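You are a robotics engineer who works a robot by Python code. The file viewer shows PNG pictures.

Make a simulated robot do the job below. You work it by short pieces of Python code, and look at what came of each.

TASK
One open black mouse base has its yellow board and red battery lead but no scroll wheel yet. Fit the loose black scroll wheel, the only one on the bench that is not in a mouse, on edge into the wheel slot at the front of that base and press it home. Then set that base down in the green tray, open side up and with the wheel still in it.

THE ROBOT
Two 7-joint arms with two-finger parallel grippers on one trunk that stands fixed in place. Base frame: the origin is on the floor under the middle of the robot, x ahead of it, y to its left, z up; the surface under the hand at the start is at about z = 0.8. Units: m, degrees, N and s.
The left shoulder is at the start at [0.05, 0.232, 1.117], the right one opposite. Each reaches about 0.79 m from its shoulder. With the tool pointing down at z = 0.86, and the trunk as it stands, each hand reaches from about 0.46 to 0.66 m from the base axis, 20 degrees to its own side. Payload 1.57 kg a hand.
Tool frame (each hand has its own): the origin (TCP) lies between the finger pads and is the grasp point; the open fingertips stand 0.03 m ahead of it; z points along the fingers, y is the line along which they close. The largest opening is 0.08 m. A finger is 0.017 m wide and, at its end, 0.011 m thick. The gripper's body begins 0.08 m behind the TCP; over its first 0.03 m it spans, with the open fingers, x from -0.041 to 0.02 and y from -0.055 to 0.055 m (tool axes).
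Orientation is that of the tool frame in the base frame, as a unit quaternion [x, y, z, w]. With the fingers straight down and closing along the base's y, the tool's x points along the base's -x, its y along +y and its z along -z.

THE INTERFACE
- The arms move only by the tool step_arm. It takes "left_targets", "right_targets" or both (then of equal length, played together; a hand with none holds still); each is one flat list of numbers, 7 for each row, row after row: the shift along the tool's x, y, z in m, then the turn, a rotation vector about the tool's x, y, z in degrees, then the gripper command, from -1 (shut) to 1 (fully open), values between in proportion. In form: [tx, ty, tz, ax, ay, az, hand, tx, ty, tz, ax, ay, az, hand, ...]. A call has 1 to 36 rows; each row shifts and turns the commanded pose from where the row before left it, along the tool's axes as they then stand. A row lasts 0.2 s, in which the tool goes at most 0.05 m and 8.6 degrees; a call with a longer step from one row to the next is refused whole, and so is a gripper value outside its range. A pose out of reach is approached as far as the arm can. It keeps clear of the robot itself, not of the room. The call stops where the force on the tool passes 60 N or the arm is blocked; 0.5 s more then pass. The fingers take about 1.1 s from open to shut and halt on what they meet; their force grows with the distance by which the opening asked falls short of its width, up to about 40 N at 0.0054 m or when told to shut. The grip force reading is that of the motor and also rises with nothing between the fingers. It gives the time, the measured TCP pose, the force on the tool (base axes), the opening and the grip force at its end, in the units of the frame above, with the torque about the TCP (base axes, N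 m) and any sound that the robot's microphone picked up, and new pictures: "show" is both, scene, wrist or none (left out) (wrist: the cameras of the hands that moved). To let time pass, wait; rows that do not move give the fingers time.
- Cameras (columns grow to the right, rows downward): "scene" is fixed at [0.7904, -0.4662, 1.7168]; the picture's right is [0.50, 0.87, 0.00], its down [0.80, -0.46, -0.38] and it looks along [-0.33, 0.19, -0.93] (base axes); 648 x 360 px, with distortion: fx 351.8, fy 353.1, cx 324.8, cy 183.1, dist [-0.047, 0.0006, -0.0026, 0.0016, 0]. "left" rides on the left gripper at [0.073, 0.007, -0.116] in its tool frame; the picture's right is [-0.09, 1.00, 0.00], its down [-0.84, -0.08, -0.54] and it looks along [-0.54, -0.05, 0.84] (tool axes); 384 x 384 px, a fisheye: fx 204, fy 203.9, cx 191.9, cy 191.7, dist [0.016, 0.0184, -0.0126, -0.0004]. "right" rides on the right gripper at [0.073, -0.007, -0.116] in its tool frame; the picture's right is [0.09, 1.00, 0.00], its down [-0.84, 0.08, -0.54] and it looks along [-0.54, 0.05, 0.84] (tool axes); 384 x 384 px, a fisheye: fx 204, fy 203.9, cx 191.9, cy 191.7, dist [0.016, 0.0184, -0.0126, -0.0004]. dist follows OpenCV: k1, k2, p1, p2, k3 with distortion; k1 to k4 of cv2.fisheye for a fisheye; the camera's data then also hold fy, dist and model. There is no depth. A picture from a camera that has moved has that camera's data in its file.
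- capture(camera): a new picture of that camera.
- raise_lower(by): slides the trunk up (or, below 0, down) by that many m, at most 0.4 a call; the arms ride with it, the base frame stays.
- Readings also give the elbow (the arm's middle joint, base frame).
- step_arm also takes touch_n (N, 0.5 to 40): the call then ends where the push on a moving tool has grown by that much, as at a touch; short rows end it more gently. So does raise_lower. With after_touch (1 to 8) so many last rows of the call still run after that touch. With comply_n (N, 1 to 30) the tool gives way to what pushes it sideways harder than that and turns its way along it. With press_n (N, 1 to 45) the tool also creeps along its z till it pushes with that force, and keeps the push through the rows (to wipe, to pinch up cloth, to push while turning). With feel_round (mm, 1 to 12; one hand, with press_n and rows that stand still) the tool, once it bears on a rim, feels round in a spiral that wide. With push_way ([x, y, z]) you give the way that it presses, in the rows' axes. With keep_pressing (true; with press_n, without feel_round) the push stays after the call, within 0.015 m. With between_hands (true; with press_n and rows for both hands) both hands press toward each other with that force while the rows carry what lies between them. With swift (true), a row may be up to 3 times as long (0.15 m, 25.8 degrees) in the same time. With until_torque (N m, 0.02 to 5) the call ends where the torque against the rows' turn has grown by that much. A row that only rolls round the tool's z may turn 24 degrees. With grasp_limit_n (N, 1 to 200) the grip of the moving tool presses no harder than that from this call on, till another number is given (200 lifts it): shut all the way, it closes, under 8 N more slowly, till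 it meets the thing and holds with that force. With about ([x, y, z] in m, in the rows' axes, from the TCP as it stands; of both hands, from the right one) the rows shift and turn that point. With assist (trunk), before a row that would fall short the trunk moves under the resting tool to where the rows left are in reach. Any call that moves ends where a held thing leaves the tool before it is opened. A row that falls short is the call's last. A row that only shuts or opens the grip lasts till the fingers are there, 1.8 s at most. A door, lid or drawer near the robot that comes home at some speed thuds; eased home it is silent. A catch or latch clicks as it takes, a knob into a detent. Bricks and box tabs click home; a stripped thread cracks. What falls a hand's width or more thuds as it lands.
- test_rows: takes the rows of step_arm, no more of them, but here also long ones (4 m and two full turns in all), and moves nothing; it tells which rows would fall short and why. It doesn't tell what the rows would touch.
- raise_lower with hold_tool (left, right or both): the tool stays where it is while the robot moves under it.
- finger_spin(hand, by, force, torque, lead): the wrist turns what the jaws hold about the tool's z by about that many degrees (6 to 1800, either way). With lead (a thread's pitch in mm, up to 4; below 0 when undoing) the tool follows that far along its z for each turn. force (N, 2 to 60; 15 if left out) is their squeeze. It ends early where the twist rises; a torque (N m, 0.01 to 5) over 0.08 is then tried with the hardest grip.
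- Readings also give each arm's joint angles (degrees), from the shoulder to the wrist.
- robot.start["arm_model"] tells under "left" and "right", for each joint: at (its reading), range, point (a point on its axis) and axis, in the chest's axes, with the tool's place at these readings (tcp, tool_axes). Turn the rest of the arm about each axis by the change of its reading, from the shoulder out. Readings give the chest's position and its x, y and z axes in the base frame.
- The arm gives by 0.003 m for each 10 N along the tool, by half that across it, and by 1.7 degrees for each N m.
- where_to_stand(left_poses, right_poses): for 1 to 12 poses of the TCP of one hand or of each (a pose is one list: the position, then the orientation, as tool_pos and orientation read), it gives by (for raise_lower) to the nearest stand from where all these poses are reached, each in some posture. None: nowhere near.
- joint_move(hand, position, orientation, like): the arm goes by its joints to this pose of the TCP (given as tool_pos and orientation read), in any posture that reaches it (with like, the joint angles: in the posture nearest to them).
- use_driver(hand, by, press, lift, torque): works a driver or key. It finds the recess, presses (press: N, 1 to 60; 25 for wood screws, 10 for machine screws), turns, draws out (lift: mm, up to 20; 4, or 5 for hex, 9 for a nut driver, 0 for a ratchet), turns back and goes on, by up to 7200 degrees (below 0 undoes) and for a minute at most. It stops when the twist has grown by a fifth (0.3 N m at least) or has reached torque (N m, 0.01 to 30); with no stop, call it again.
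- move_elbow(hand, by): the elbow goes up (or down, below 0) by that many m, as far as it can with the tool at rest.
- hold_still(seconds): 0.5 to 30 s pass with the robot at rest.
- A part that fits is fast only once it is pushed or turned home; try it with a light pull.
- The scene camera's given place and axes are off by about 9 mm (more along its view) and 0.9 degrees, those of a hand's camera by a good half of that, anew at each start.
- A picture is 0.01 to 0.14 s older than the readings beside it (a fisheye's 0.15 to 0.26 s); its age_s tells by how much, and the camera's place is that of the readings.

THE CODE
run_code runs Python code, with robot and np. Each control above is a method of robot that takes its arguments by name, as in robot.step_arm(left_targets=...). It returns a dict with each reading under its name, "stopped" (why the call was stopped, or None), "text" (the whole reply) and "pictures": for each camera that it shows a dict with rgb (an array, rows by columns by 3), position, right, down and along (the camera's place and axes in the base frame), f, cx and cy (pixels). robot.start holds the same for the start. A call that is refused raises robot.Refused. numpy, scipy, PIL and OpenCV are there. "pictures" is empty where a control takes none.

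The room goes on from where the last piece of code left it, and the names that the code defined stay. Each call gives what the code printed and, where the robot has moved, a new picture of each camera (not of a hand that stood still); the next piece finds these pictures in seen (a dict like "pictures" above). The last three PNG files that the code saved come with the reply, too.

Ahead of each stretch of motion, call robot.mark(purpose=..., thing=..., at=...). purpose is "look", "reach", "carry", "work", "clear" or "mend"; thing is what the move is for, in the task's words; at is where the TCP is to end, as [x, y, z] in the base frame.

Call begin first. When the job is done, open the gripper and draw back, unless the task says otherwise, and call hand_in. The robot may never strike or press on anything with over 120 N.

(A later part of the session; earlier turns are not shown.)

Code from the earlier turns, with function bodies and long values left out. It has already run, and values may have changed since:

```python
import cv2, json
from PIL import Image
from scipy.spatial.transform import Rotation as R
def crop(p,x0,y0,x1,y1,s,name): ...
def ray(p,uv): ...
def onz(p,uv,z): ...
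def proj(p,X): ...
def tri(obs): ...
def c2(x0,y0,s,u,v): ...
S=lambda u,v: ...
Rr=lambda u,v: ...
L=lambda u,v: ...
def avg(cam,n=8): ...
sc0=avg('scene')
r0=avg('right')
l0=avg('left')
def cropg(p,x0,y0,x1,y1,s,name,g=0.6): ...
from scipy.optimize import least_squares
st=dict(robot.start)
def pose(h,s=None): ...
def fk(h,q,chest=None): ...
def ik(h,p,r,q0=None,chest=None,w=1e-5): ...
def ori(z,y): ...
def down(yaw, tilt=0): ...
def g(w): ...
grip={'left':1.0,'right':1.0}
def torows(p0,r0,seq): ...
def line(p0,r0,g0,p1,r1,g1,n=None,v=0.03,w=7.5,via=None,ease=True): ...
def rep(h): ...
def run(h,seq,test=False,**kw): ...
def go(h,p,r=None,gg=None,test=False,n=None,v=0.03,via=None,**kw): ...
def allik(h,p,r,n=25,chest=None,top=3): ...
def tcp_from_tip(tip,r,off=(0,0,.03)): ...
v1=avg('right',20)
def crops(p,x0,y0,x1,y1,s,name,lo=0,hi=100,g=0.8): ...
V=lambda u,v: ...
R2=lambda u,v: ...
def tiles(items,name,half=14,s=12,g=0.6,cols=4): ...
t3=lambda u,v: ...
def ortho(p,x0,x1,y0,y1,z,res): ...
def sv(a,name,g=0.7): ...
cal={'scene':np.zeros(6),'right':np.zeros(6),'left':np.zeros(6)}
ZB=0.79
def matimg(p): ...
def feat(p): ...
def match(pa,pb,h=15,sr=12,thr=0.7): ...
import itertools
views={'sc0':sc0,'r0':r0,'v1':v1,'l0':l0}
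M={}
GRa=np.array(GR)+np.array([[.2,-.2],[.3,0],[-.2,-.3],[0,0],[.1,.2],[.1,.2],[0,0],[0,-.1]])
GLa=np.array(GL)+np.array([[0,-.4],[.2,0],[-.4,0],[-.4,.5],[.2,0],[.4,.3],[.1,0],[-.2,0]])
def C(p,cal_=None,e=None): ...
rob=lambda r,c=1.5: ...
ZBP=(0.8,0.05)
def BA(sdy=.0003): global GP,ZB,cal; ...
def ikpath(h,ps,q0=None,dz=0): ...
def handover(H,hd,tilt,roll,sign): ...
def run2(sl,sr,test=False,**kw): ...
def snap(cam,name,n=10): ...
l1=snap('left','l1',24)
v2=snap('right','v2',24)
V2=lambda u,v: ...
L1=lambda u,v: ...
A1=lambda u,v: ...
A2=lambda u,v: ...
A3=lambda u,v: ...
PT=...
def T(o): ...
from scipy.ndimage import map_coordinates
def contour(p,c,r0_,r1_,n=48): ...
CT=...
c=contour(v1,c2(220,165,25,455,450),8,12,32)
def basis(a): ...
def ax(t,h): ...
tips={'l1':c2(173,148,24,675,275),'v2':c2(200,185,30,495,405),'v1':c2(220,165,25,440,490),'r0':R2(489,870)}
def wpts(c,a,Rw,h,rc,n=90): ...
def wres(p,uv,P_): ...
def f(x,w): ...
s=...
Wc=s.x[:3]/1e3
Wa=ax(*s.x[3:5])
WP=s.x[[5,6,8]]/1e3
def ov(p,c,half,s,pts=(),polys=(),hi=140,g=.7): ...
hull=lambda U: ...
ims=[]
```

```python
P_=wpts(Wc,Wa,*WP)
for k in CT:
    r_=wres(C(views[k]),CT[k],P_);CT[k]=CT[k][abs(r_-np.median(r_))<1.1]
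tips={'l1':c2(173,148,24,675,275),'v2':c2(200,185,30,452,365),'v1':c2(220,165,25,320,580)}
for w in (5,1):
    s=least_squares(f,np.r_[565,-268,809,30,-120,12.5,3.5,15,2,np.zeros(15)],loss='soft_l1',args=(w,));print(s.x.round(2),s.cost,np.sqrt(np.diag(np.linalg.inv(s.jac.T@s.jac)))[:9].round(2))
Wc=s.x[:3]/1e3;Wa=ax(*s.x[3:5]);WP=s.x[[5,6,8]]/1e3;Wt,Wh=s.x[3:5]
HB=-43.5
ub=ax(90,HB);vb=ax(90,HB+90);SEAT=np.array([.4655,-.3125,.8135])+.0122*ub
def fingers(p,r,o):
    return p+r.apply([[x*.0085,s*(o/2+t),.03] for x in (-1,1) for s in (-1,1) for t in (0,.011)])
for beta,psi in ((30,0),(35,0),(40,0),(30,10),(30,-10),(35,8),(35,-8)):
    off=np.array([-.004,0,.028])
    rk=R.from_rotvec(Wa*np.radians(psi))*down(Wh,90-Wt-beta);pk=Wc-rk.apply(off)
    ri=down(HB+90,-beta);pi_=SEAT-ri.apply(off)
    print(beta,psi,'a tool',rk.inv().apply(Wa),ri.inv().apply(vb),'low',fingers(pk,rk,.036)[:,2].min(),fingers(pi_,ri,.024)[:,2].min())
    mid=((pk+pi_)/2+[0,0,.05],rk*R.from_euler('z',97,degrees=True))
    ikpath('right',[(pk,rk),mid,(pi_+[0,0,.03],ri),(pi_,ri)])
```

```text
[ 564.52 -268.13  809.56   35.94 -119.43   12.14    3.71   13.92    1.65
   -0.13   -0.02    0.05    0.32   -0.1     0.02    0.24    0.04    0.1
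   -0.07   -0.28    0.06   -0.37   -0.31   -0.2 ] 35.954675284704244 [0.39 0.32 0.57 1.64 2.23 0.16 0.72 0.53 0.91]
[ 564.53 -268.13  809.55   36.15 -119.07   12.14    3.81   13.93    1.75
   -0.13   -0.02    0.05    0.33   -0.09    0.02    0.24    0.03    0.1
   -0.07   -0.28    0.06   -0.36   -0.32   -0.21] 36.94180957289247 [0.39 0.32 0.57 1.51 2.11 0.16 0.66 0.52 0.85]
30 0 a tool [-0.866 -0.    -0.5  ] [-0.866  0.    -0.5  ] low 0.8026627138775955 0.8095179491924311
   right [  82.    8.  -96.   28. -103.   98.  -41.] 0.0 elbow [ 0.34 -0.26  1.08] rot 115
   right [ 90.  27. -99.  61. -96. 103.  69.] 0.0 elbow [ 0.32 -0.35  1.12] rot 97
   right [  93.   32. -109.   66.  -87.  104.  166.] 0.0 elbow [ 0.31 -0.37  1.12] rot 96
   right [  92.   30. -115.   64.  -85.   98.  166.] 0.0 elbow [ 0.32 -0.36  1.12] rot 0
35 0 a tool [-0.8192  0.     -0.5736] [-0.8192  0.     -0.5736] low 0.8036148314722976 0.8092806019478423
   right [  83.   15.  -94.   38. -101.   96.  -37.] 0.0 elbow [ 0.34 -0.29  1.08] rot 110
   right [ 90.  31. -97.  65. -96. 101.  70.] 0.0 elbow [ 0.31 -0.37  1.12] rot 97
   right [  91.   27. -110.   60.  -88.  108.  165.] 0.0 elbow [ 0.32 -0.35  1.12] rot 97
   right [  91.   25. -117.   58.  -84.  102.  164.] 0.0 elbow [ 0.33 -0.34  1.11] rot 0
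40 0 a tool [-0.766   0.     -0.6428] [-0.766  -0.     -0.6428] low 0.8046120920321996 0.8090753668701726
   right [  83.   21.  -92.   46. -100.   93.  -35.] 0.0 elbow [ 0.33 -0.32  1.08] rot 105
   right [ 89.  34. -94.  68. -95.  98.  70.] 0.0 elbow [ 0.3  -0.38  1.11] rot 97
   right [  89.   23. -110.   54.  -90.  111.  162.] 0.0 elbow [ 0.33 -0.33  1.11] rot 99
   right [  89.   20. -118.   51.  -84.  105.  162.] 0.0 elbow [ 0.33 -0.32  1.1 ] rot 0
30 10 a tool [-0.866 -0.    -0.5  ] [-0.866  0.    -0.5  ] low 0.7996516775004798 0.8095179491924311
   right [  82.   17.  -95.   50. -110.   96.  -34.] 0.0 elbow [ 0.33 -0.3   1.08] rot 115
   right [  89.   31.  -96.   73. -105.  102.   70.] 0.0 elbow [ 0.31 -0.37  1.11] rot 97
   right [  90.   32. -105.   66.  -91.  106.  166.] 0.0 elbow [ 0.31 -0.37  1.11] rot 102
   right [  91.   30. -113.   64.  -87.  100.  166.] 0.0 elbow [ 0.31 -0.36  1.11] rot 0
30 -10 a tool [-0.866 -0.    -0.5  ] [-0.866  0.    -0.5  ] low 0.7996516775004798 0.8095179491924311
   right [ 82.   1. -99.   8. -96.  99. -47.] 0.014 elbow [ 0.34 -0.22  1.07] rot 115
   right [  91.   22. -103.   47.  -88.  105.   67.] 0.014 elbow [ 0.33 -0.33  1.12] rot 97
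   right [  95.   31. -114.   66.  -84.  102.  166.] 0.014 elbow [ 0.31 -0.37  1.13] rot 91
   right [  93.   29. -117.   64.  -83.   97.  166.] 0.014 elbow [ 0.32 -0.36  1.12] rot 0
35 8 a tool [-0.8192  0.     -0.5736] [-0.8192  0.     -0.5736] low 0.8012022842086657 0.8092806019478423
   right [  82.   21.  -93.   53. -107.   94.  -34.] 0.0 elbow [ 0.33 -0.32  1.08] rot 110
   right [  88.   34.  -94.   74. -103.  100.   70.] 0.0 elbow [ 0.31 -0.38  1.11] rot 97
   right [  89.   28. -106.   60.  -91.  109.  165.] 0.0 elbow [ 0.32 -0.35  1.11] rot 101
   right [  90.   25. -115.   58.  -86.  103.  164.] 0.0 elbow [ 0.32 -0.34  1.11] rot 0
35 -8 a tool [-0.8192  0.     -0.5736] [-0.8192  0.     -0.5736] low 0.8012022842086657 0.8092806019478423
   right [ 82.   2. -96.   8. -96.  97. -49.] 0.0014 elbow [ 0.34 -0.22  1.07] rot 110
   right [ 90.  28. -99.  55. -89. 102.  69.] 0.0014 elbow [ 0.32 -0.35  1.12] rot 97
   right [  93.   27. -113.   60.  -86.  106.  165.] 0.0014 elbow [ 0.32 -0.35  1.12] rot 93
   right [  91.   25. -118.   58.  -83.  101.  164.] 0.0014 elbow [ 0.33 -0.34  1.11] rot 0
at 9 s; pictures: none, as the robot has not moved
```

```python
print('tray corner',T({'l1':L1(372,125),'v1':V(685,957)}),T({'l1':L1(415,325),'v1':V(660,848)}))
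BETA=33
off=np.array([-.004,0,.028])
rk=down(Wh,90-Wt-BETA);pk=Wc-rk.apply(off)
sl=line(*pose('left'),grip['left'],[.47,-.105,.885],pose('left')[1],grip['left'],n=8);sl+=[sl[-1]]*12
sr=line(*pose('right'),grip['right'],pk-rk.apply([0,0,.025]),rk,g(.036),n=20,via=[[.56,-.28,.905]])
t=run2(sl,sr,True)
if 'every row' in t:
    robot.mark(purpose='reach',thing='loose black scroll wheel',at=pk.tolist())
    run2(sl,sr)
    l2=snap('left','l2');v3=snap('right','v3',16)
    print('target',sr[-1][0],np.degrees((rk.inv()*pose('right')[1]).as_rotvec()))
    def fpoly(p,h='right',dy=0.):
        pp_,rr_=pose(h);o=st[h+'_opening']/2+dy
        return [proj(p,pp_+rr_.apply([[-.0085,s*o,.03],[.0085,s*o,.03],[.0085,s*o,0],[-.0085,s*o,0]])) for s in (-1,1)]
    for k,nm,hf in (('v3','a.png',45),('l2','b.png',36)):
        p=C(views[k]);Image.fromarray(ov(p,proj(p,Wc),hf,500/hf,[],[hull(proj(p,wpts(Wc,Wa,*WP))),proj(p,[Wc-Wa*.011,Wc+Wa*.014])]+fpoly(p),hi=190)).save(nm)
```

```text
tray corner (array([ 0.6051, -0.3009,  0.8406]), [array([-0.3, -0.5]), array([-0.1, -0.4])]) (array([ 0.6046, -0.3019,  0.8042]), [array([-0.1, -0.2]), array([-0. , -0.2])])
every row is in reach
left t 13.1 stop None pos [ 0.4679 -0.1039  0.8861] z [ 0.5305 -0.6388 -0.5573] y [-0.7693 -0.6389  0.0001] F [-1.0, -0.6, 0.1] T [-0.01, -0.01, 0.0] open 0.0488 0.0 q [82.2, 18.2, -103.7, 104.9, -154.6, 40.5, 69.3] chest [-0.0002, 0.0004, 1.1183]
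right t 13.1 stop None pos [ 0.5752 -0.2468  0.859 ] z [-0.1777 -0.3071 -0.9349] y [ 0.8724 -0.4889 -0.0052] F [0.5, 0.4, 0.0] T [-0.01, 0.03, 0.01] open 0.0379 0.1 q [85.3, 10.4, -96.4, 31.4, -99.3, 98.5, -39.9] chest [-0.0002, 0.0004, 1.1183]
target [ 0.5755 -0.2484  0.8577] [0.3491 0.0736 0.0729]
at 13 s; pictures: scene, right, left, a.png, b.png
```

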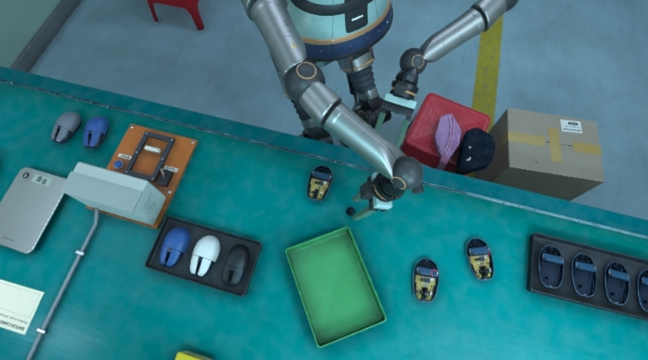

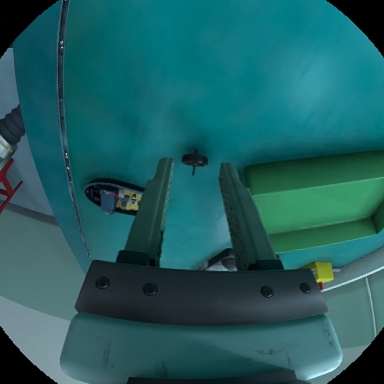

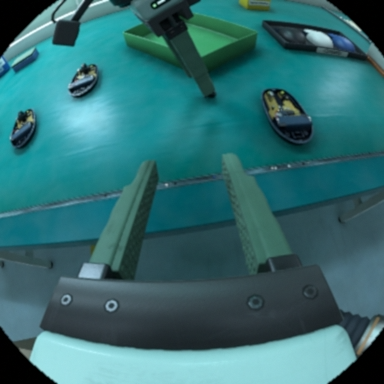

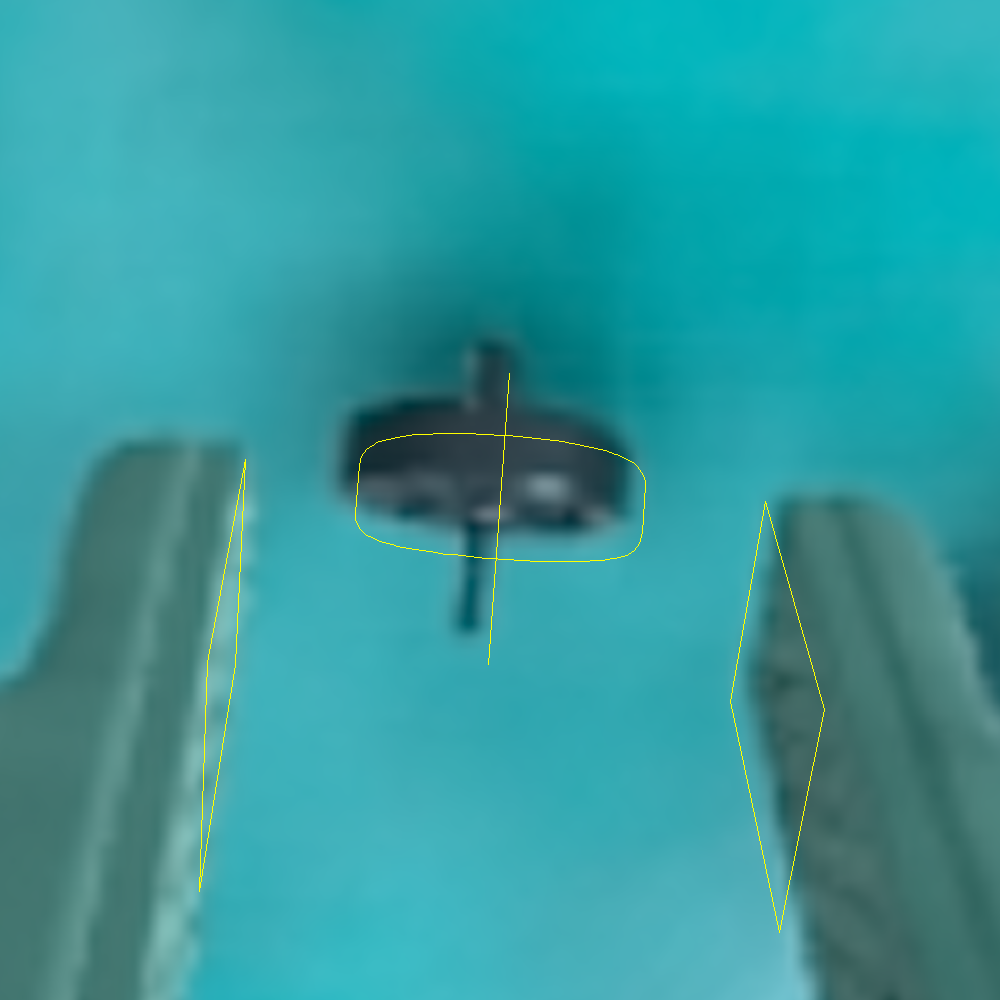

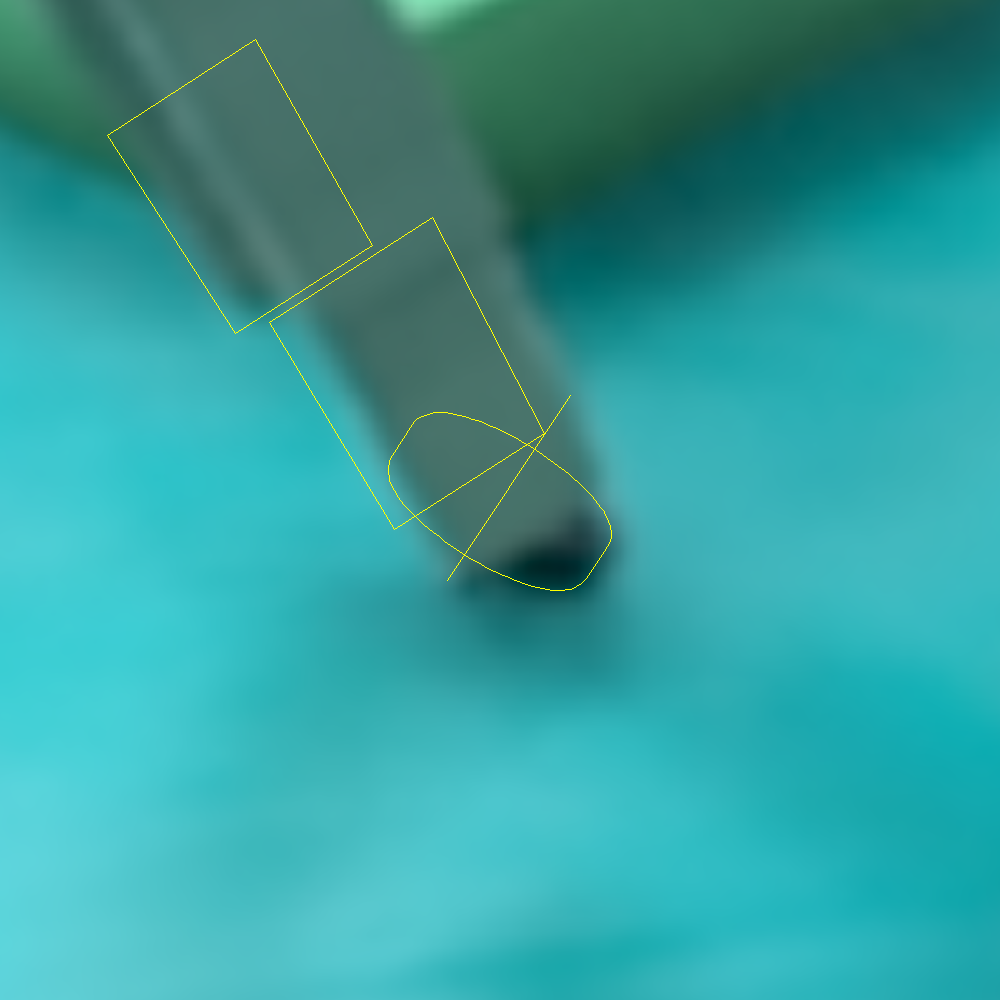

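```python
def C(p,cal_=None,e=None):
    d=(cal_ or cal)[p['cam']]; Mx=np.stack([p['right'],p['down'],p['along']],1)
    M2=Mx@R.from_rotvec(d[3:]).as_matrix(); q=dict(p); pos=p['position']+Mx@d[:3]
    e=p.get('e') if e is None else e
    if e is not None and 'pose' in p:   # pose error: shift of the fingertip point and turn about it, base axes
        c=p['pose'][0]+p['pose'][1].apply([0,0,.03]);Re=R.from_rotvec(e[3:]).as_matrix()
        pos=c+e[:3]+Re@(pos-c);M2=Re@M2
    q['position']=pos; q['right'],q['down'],q['along']=M2.T
    return q
def true_pose(p):
    e=p.get('e',np.zeros(6));c=p['pose'][0]+p['pose'][1].apply([0,0,.03]);r=R.from_rotvec(e[3:])*p['pose'][1]
    return c+e[:3]-r.apply([0,0,.03]),r
def BA(sdy=.002,sp=.001,sr_=.2):
    global ZB,cal,GP
    hv=[k for k in views if views[k]['cam']!='scene']
    def un(x): return {'scene':x[:6],'right':x[6:12],'left':x[12:18]},x[18],x[19:26],{k:x[26+6*i:32+6*i] for i,k in enumerate(hv)}
    def f(x):
        c,zb,gp,E=un(x);res=[[(zb-ZBP[0])/ZBP[1]]]
        Cv={k:C(views[k],c,E.get(k,np.zeros(6))) for k in views}
        for k,s in (('scene',1),('right',.6),('left',.6)): res+=[c[k][:3]/(np.array([.006,.006,.012])*s),c[k][3:]/np.radians(.6*s)]
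        for k in hv: res+=[E[k][:3]/sp,E[k][3:]/np.radians(sr_)]
        for (a,b),m in M.items():
            if len(m)<2: continue
            res.append(.6*rob(((onz(Cv[a],m[:,:2],zb)-onz(Cv[b],m[:,2:],zb))[:,:2]/.001).ravel()))
        for n,o in PT.items():
            ob=[(Cv[k],uv) for k,uv in o.items()];X=tri(ob)[0]
            res+=[rob((proj(p,X)-uv)/.3,2.5) for p,uv in ob]
        w,sx,sz,y1,y2,dz,dy=gp
        G=np.array([[w,-.04-dy,.03+dz],[-w,-.04-dy,.03+dz],[w,.04+dy,.03+dz],[-w,.04+dy,.03+dz],[sx,-y1,sz],[sx,-y2,sz],[sx,y2,sz],[sx,y1,sz]])
        sg=np.array([[.3,.4],[.3,1.5],[.3,.4],[.3,1.5]]+[[.4,.4]]*4)
        for p,o in ((r0,GRa),(l0,GLa)):
            res.append(((proj(C(p,c,np.zeros(6)),p['pose'][0]+p['pose'][1].apply(G))-o)/sg).ravel())
        res.append(np.array([(w-.0085)/.0004,dz/.0005,dy/sdy]))
        return np.concatenate(res)
    x0=np.r_[cal['scene'],cal['right'],cal['left'],ZB,GP,np.zeros(6*len(hv))]
    s=least_squares(f,x0,x_scale=.003,max_nfev=20,ftol=1e-4)
    cal,ZB,GP,E=un(s.x); sd=np.sqrt(np.diag(np.linalg.inv(s.jac.T@s.jac)))
    for k in hv: views[k]['e']=E[k]
    for i,k in enumerate(('scene','right','left')): print(k,(cal[k][:3]*1e3).round(1),np.degrees(cal[k][3:]).round(2),'sd',(sd[6*i:6*i+3]*1e3).round(1),np.degrees(sd[6*i+3:6*i+6]).round(2))
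    print('cost',s.cost,'ZB',ZB,sd[18],'gp',GP,'grip res',s.fun[-35:].round(1)); print({k:np.r_[E[k][:3]*1e3,np.degrees(E[k][3:])].round(2).tolist() for k in hv})
c3=proj(C(v3),Wc);O3=lambda u,v:tuple(c3+(np.array([u,v])-500)*45/500)
CT['v3']=np.array([O3(*x) for x in [(334,455),(345,412),(400,396),(450,397),(560,408),(610,425),(636,465),(632,505),(590,535),(530,534),(420,520),(365,507)]])
xs=s.x
PT['wheel']={k:tuple(proj(C(views[k],None,np.zeros(6)),Wc)*0+cv2.fitEllipse(CT[k].astype(np.float32))[0]) for k in ('l1','v2','r0','sc0')};PT['wheel']['v3']=O3(485,465)
PT['wtip']={'l1':c2(173,148,24,675,275),'v3':O3(467,632)}
for a,b in itertools.combinations(views,2):
    if b in('v3','l2'): M[a,b]=match(views[a],views[b],sr=6,thr=.7);print(a,b,len(M[a,b]),end='; ')
BA()
for n,o in PT.items(): print(n,*T(o))
pt,rt=true_pose(v3);print('wheel in tool',rt.inv().apply(T(PT['wheel'])[0]-pt))
crops(v3,80,170,150,225,15,'a.png',0,200,.6);crops(v3,172,140,218,182,22,'b.png',0,150,.7)
```

```text
sc0 l2 16; sc0 v3 1; r0 l2 4; r0 v3 0; v1 l2 10; v1 v3 0; l0 l2 20; l0 v3 0; l1 l2 6; l1 v3 2; v2 l2 1; v2 v3 0; l2 v3 7; scene [-4.9  1.  20.5] [ 0.31 -0.16 -0.13] sd [2.8 3.6 2.6] [0.21 0.16 0.1 ]
right [-4.5  0.7 -5.8] [-0.41  0.3   0.02] sd [0.3 0.4 1.1] [0.11 0.1  0.11]
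left [2.4 2.6 6.6] [ 0.29  0.56 -0.08] sd [0.2 0.4 1.1] [0.1  0.08 0.1 ]
cost 94.40671875983188 ZB 0.7990762061296767 0.0007899436230874362 gp [ 0.0083  0.0171 -0.0881  0.035   0.0192  0.0001  0.0009] grip res [ 1.8  0.8  0.   0.2 -0.  -0.3 -1.2 -0.3 -0.5  1.1 -0.4  0.6  0.1 -0.9
 -0.1 -0.8 -0.2 -0.3  0.2  0.2  1.8 -0.1  1.   0.3 -0.1  0.4 -0.2  0.3
 -0.6 -0.2 -0.4 -0.5 -0.6  0.2  0.4]
{'r0': [0.43, -0.36, 0.24, -0.09, -0.09, -0.01], 'v1': [-2.79, 0.5, -0.92, 0.48, -0.05, -0.13], 'l0': [0.17, -0.45, 0.45, -0.08, -0.08, -0.04], 'l1': [0.78, 1.32, -0.5, 0.0, -0.1, 0.12], 'v2': [-0.23, 0.03, 0.4, -0.1, 0.14, 0.03], 'l2': [1.32, 0.24, -0.43, -0.01, -0.13, 0.14], 'v3': [0.4, -1.18, 0.91, -0.01, 0.0, 0.05]}
screw [ 0.4637 -0.3045  0.8087] [array([-0.1, -0.2]), array([ 0.2, -0.1]), array([0. , 0.4]), array([-0.1,  0.1])]
domeA [ 0.4743 -0.3356  0.8103] [array([0., 0.]), array([0., 0.]), array([0., 0.])]
domeB [ 0.4903 -0.3196  0.8102] [array([-0.3,  0.1]), array([ 0.1, -0.1]), array([-0.1,  0.3])]
enc [ 0.4844 -0.3104  0.8182] [array([-0.2, -0.5]), array([-0. , -0.1]), array([-0.5, -0.5])]
cap [ 0.4729 -0.2942  0.8111] [array([0.3, 0.1]), array([-0.2,  0.1]), array([ 0.1, -0.2])]
cA [ 0.4619 -0.3155  0.8053] [array([0.4, 0.2]), array([-0.4,  0.2]), array([-0. , -0.4])]
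cB [ 0.4686 -0.3085  0.8052] [array([-0.1,  0.2]), array([-0.2, -0. ]), array([-0.2,  0.1])]
tab [ 0.4881 -0.3329  0.8094] [array([-0. , -0.1]), array([ 0.3, -0. ]), array([0.2, 0.1])]
sw [ 0.4643 -0.33    0.8091] [array([-0., -0.]), array([ 0.1, -0. ])]
wheel [ 0.5646 -0.2673  0.8084] [array([ 0.1, -0.1]), array([0.3, 0.1]), array([ 0.1, -0.1]), array([-0. , -0.1]), array([ 0.1, -0. ])]
wtip [ 0.5601 -0.2743  0.8202] [array([-0. ,  0.1]), array([0.1, 0.1])]
wheel in tool [-0.0025  0.0001  0.056 ]
at 13 s; pictures: a.png, b.png
```

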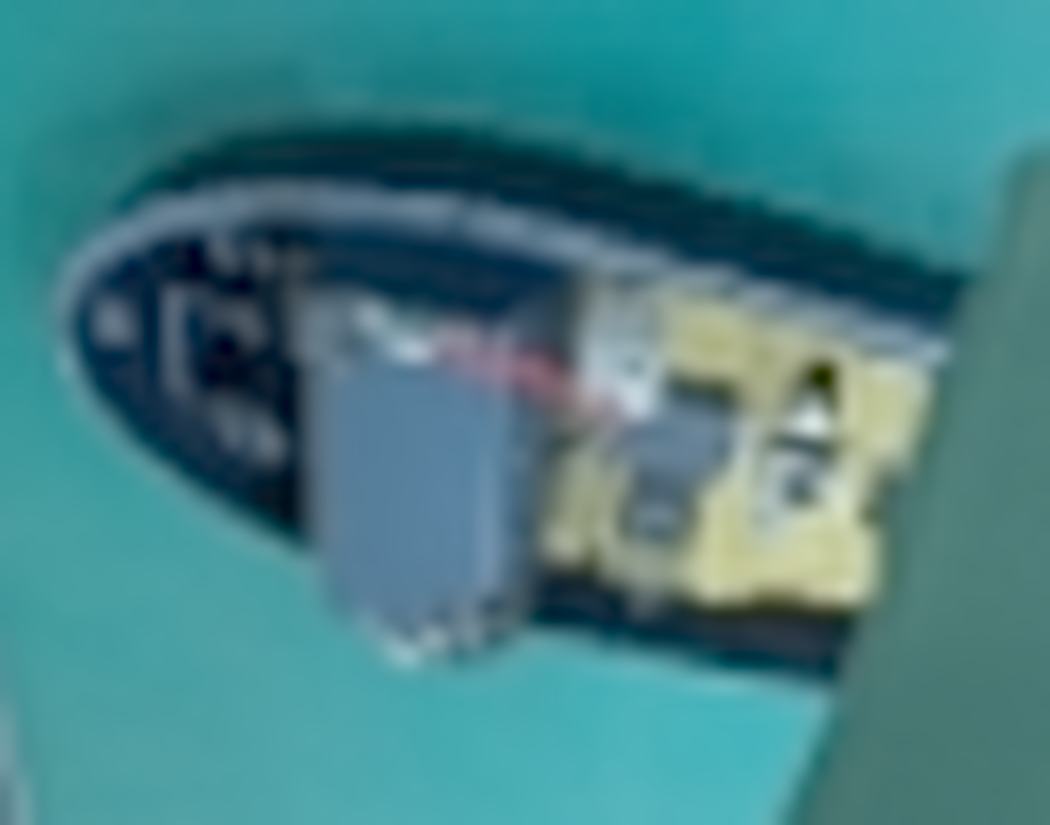

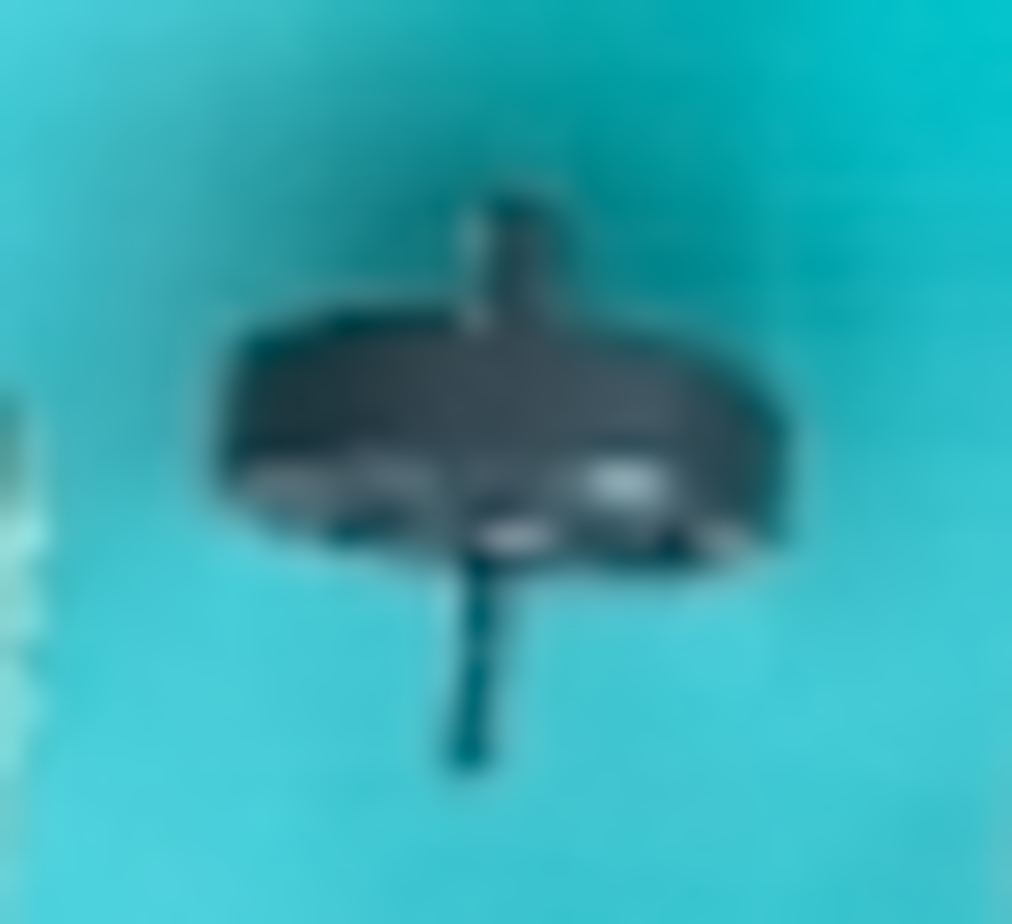

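```python
def rel(h,d,gg=None,rot=(0,0,0),frame='tool',n=None,v=.03,**kw):
    p0,r0_=pose(h);d=r0_.apply(d) if frame=='tool' else np.array(d)
    return go(h,p0+d,r0_*R.from_rotvec(rot,degrees=True),gg,n=n,v=v,**kw)
rel('right',[.0015,-.0007,.0283],g(.031),n=6,touch_n=5)
v4=snap('right','v4',12);l3=avg('left',12);l3.update(cam='left',pose=pose('left'),e=l2['e'])
Wc=T(PT['wheel'])[0];v4['e']=v3['e']
pt,rt=true_pose(v4);print('wheel in tool',rt.inv().apply(Wc-pt))
def fpoly(p,ps,o,dy=.0009):
    pp_,rr_=ps;o=o/2+dy
    return [proj(p,pp_+rr_.apply([[-.0085,s*o,.03],[.0085,s*o,.03],[.0085,s*o,0],[-.0085,s*o,0]])) for s in (-1,1)]
for k,nm,hf in ((v4,'a.png',40),(l3,'b.png',25)):
    p=C(k);Image.fromarray(ov(p,proj(p,Wc),hf,500/hf,[],[hull(proj(p,wpts(Wc,Wa,*WP))),proj(p,[Wc-Wa*.011,Wc+Wa*.014])]+fpoly(p,(pt,rt),st['right_opening']),hi=190)).save(nm)
```

```text
right t 14.7 stop None pos [ 0.571  -0.2561  0.8316] z [-0.1777 -0.3071 -0.9349] y [ 0.8724 -0.4889 -0.0052] F [-0.1, 0.4, -0.3] T [0.01, 0.02, 0.02] open 0.0312 0.0 q [82.8, 12.3, -96.8, 33.8, -99.8, 96.0, -38.6] chest [-0.0003, 0.0004, 1.1183]
wheel in tool [-0.0028 -0.0009  0.0268]
at 15 s; pictures: scene, right, a.png, b.png
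```

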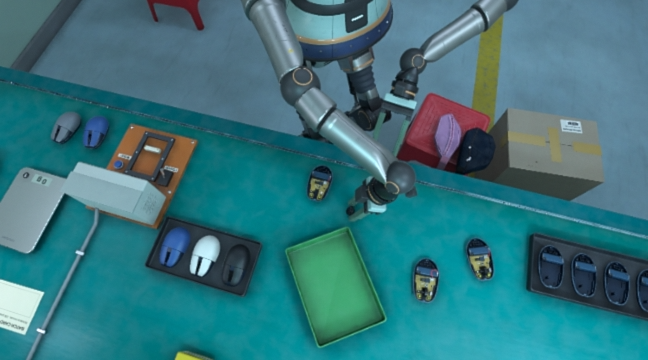

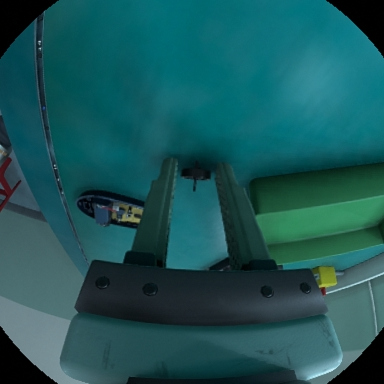

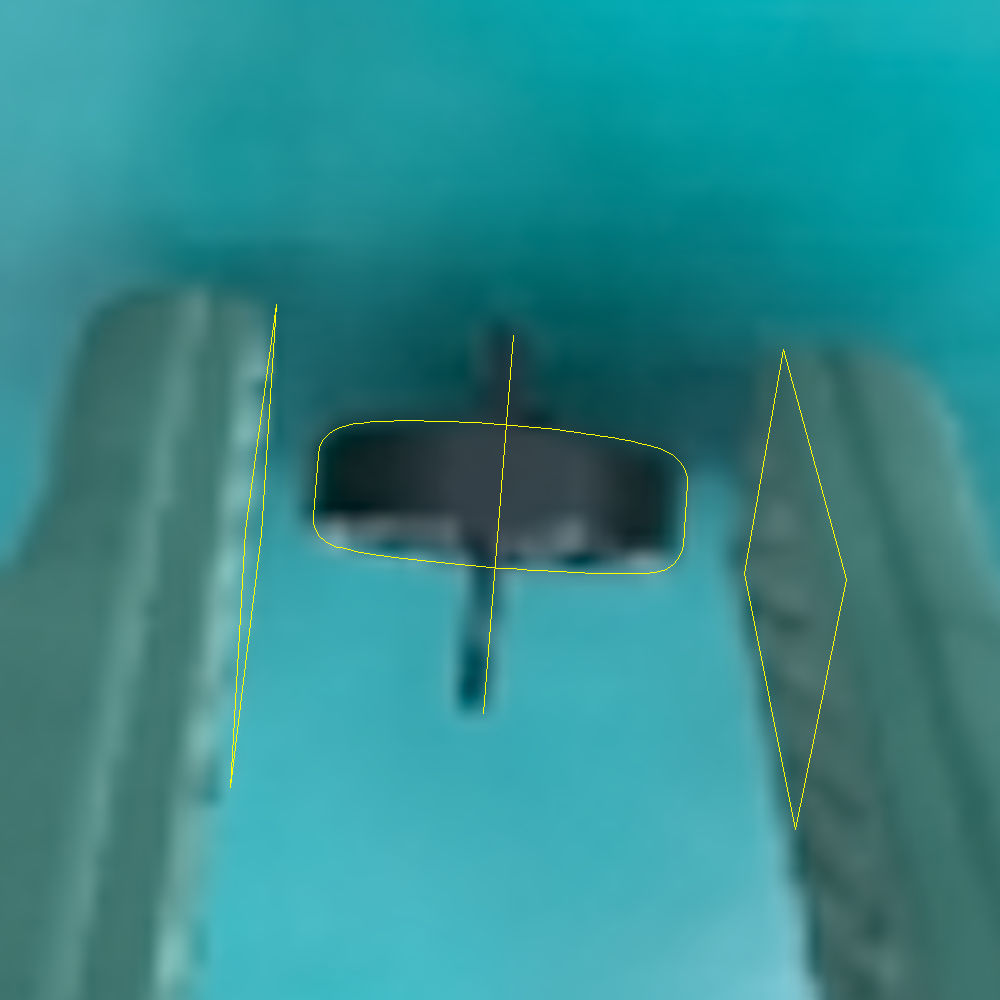

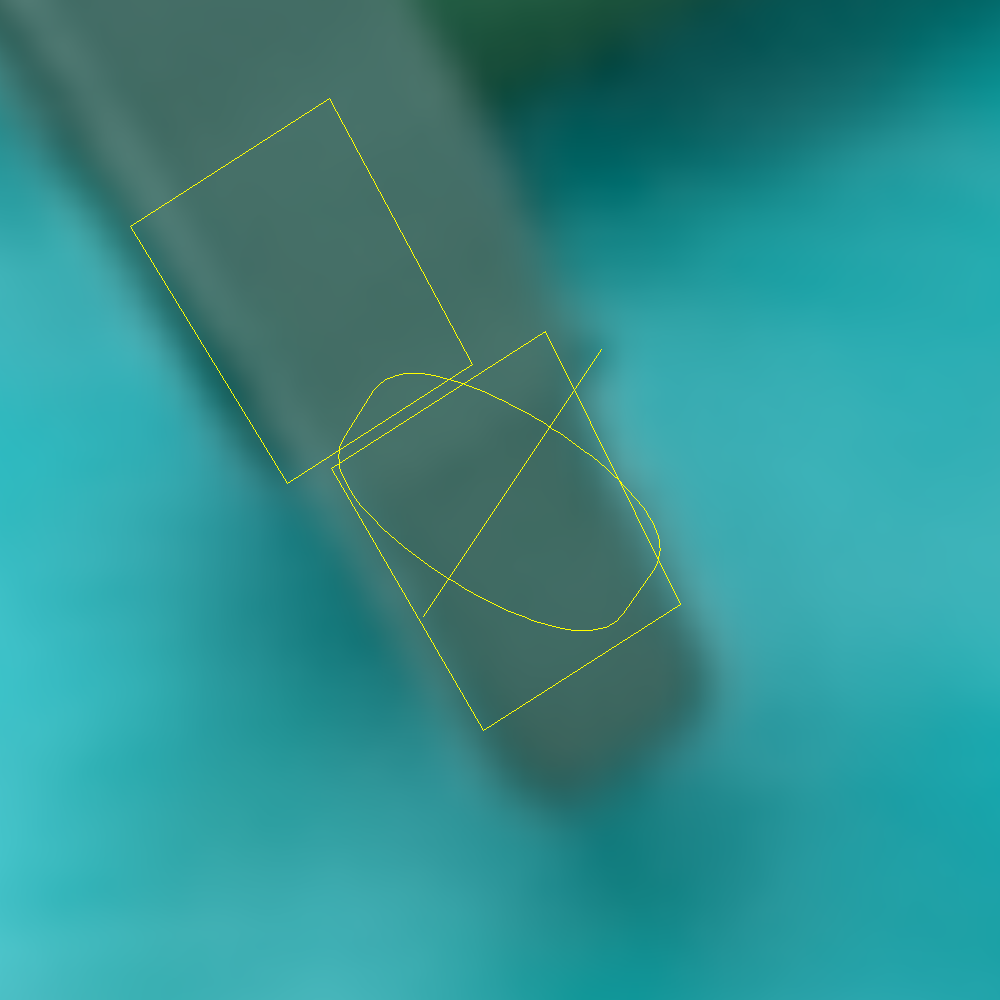

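```python
def raw(h,rows,**kw):
    r=robot.step_arm(**{h+'_targets':[float(x) for row in rows for x in row]},**kw);st.update(r);grip[h]=rows[-1][6];rep(h)
    ex=[l for l in r['text'].splitlines() if not l.startswith(('left_','right_','clock','trunk','chest'))]
    if ex: print(ex)
    return r
raw('right',[[0,0,0,0,0,0,-1]]*2,grasp_limit_n=28)
v5=avg('right',12);v5.update(cam='right',pose=pose('right'),e=v3['e'])
p=C(v5);Image.fromarray(ov(p,proj(C(v4),Wc),40,12.5,[],[hull(proj(C(v4),wpts(Wc,Wa,*WP))),proj(C(v4),[Wc-Wa*.011,Wc+Wa*.014])]+fpoly(p,true_pose(v5),st['right_opening']),hi=190)).save('a.png')
```

```text
right t 15.6 stop None pos [ 0.5714 -0.2563  0.8316] z [-0.1744 -0.3094 -0.9348] y [ 0.8719 -0.4896 -0.0005] F [-0.1, 0.0, 2.6] T [0.0, 0.01, 0.01] open 0.0234 26.6 q [82.8, 12.4, -96.9, 34.1, -99.9, 95.8, -38.3] chest [-0.0004, 0.0004, 1.1183]
["right joints allow a turn about the tool's z of: [210.0, -130.0]"]
at 16 s; pictures: scene, right, a.png
```

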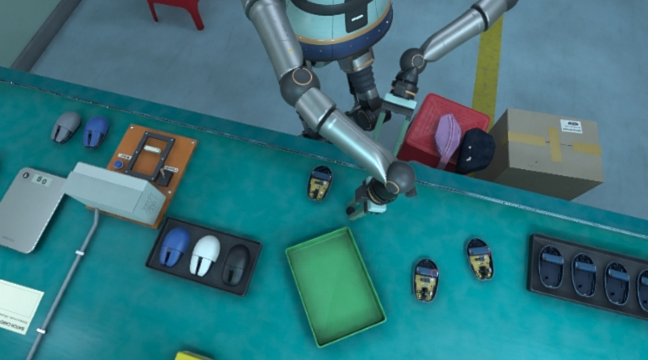

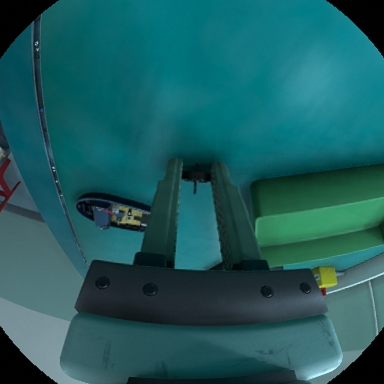

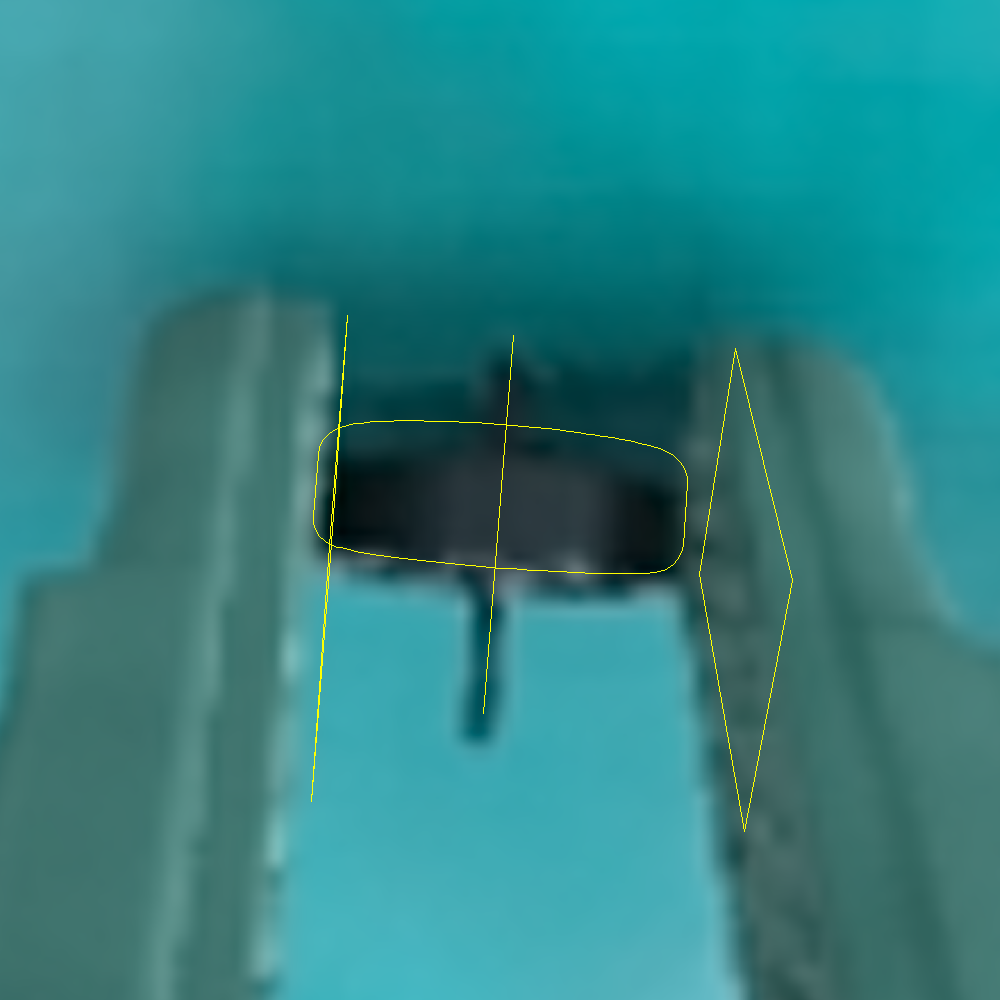

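```python
F={n:T(o)[0] for n,o in PT.items()}
SEAT=(F['cA']+F['cB'])/2+.0122*ub;SEAT[2]=.813
off=np.array([-.0055,0,.028])
ri=down(HB+90,-BETA);pi_=SEAT-ri.apply(off)
p0,r0_=pose('right');w0=p0+r0_.apply(off);w3=SEAT+[0,0,.028]
seq=[];N=28
for i in range(1,N+1):
    t=i/N;u=1-(1-t)**1.3
    w=(1-u)**3*w0+3*u*(1-u)**2*(w0+[-.005,0,.075])+3*u*u*(1-u)*(w3+[.01,.005,.02])+u**3*w3
    a=np.interp(i,[0,1,2,N-1,N],[0,0,.02,.98,1])
    r=down(Wh+(HB+90-360-Wh)*a,(90-Wt-BETA)*0)
    z0=r0_.apply([0,0,1]);z1=ri.apply([0,0,1]);z=z0*(1-a*a)+z1*a*a;z/=np.linalg.norm(z)
    k=np.cross([0,0,-1],z);r=R.from_rotvec(k/np.linalg.norm(k)*np.arccos(-z[2]))*r
    seq.append((w-r.apply(off),r,-1))
rows=np.array(torows(p0,r0_,seq)).reshape(-1,7);print(np.linalg.norm(rows[:,3:6],axis=1).max(),np.degrees((seq[-1][1].inv()*ri).magnitude()))
t=robot.test_rows(right_targets=torows(p0,r0_,seq+[(pi_-[0,0,.008],ri,-1)]))['text'];print(t)
if 'every row' in t:
    robot.mark(purpose='carry',thing='scroll wheel to the wheel slot of the open mouse base',at=pi_.tolist())
    raw('right',rows[:17])
    v6=avg('right',12);v6.update(cam='right',pose=pose('right'));l4=avg('left',16);l4.update(cam='left',pose=pose('left'),e=l2['e'])
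    aT=ri.inv().apply(vb)
    def held(p,ps,name,hf):
        p=C(p);c=ps[0]+ps[1].apply(off);a=ps[1].apply(aT)
        Image.fromarray(ov(p,proj(p,c),hf,500/hf,[],[hull(proj(p,wpts(c,a,*WP))),proj(p,[c-a*.011,c+a*.014])]+fpoly(p,ps,st['right_opening']),hi=190)).save(name)
    held(v6,pose('right'),'a.png',40);held(l4,pose('right'),'b.png',25)
```

```text
7.461888800872898 2.4038976510485077e-14
every row is in reach
right t 19.5 stop None pos [ 0.5069 -0.301   0.8816] z [-0.2453 -0.3413 -0.9074] y [-0.7667 -0.5045  0.397 ] F [-0.1, 0.3, 0.0] T [-0.01, -0.01, -0.01] open 0.0234 25.9 q [89.0, 31.3, -97.7, 64.8, -96.2, 105.7, 87.6] chest [-0.0002, 0.0003, 1.1184]
["right joints allow a turn about the tool's z of: [80.0, -260.0]"]
at 19 s; pictures: scene, right, a.png, b.png
```

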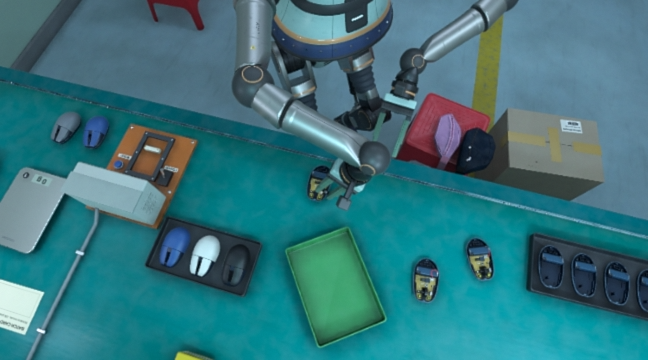

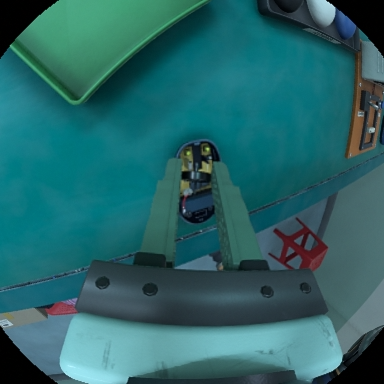

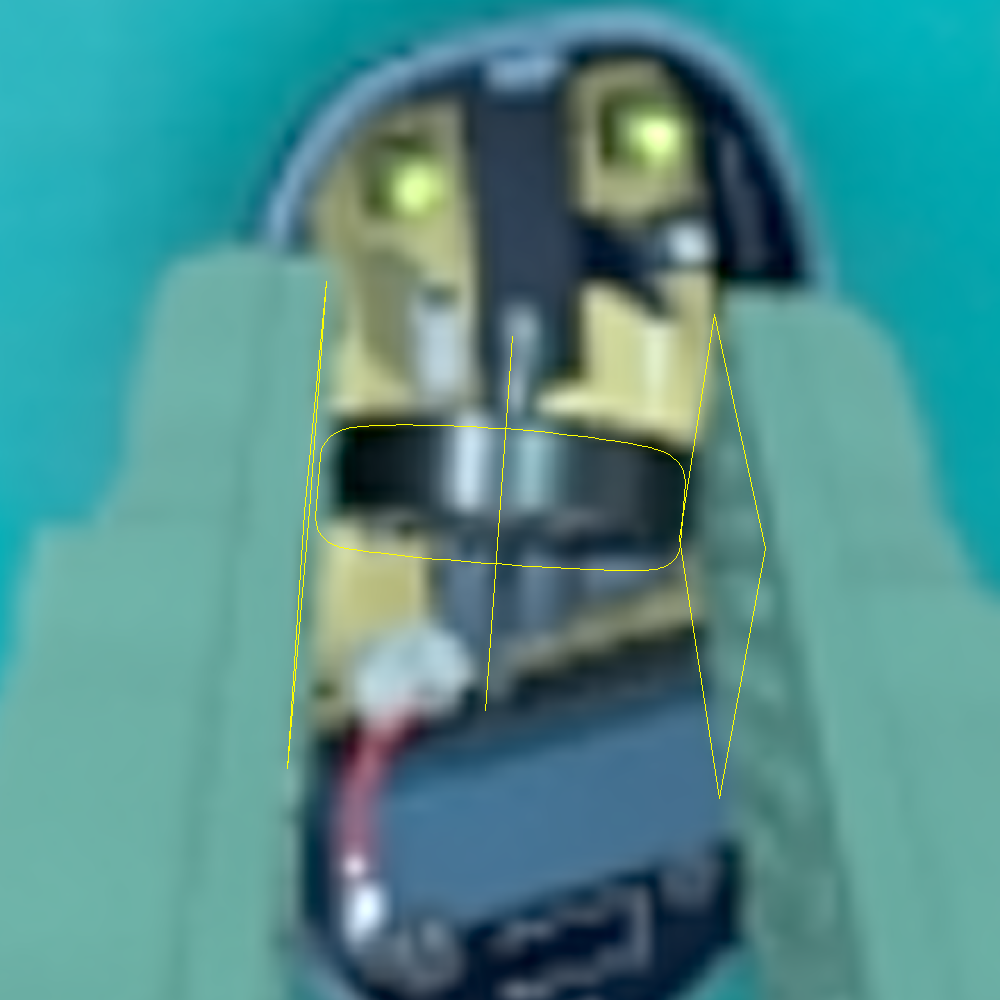

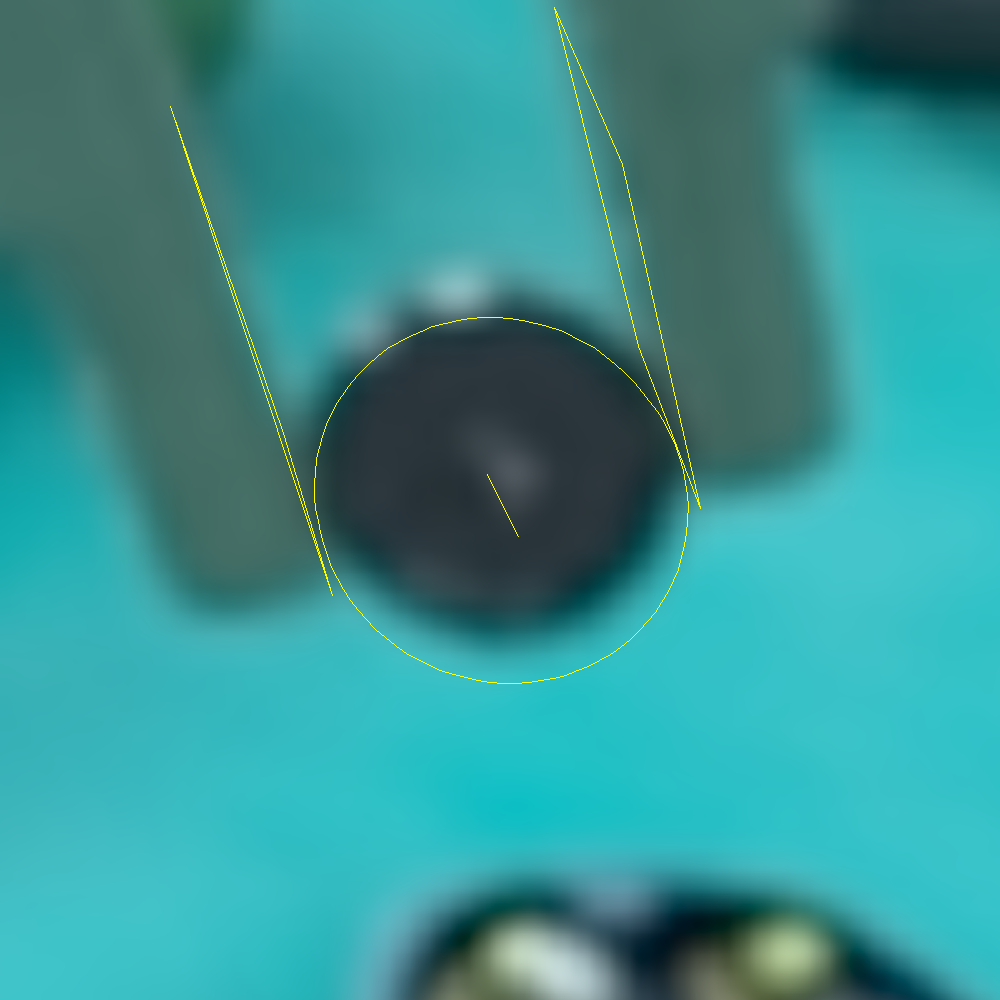

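```python
raw('right',rows[17:])
off=np.array([-.0045,0,.0263])
v7=avg('right',16);v7.update(cam='right',pose=pose('right'));l5=avg('left',16);l5.update(cam='left',pose=pose('left'),e=l2['e'])
crops(v7,160,135,236,211,14,'a.png',0,220,.7)
c=proj(C(l5),SEAT+[0,0,.012]).astype(int);print(c)
crops(l5,c[0]-30,c[1]-30,c[0]+30,c[1]+30,17,'b.png',0,200,.7)
crops(v6,165,130,235,200,15,'c.png',0,220,.7)
```

```text
right t 22.1 stop None pos [ 0.4797 -0.3112  0.8687] z [-0.3776 -0.3968 -0.8367] y [-0.7273  0.6863  0.0028] F [0.3, -0.4, -0.4] T [-0.02, 0.0, -0.01] open 0.0234 26.2 q [92.1, 28.9, -110.6, 63.0, -87.2, 105.7, 165.6] chest [0.0002, -0.0018, 1.1177]
["right joints allow a turn about the tool's z of: [0.0, -330.0]"]
[281  89]
at 22 s; pictures: scene, right, a.png, b.png, c.png
```

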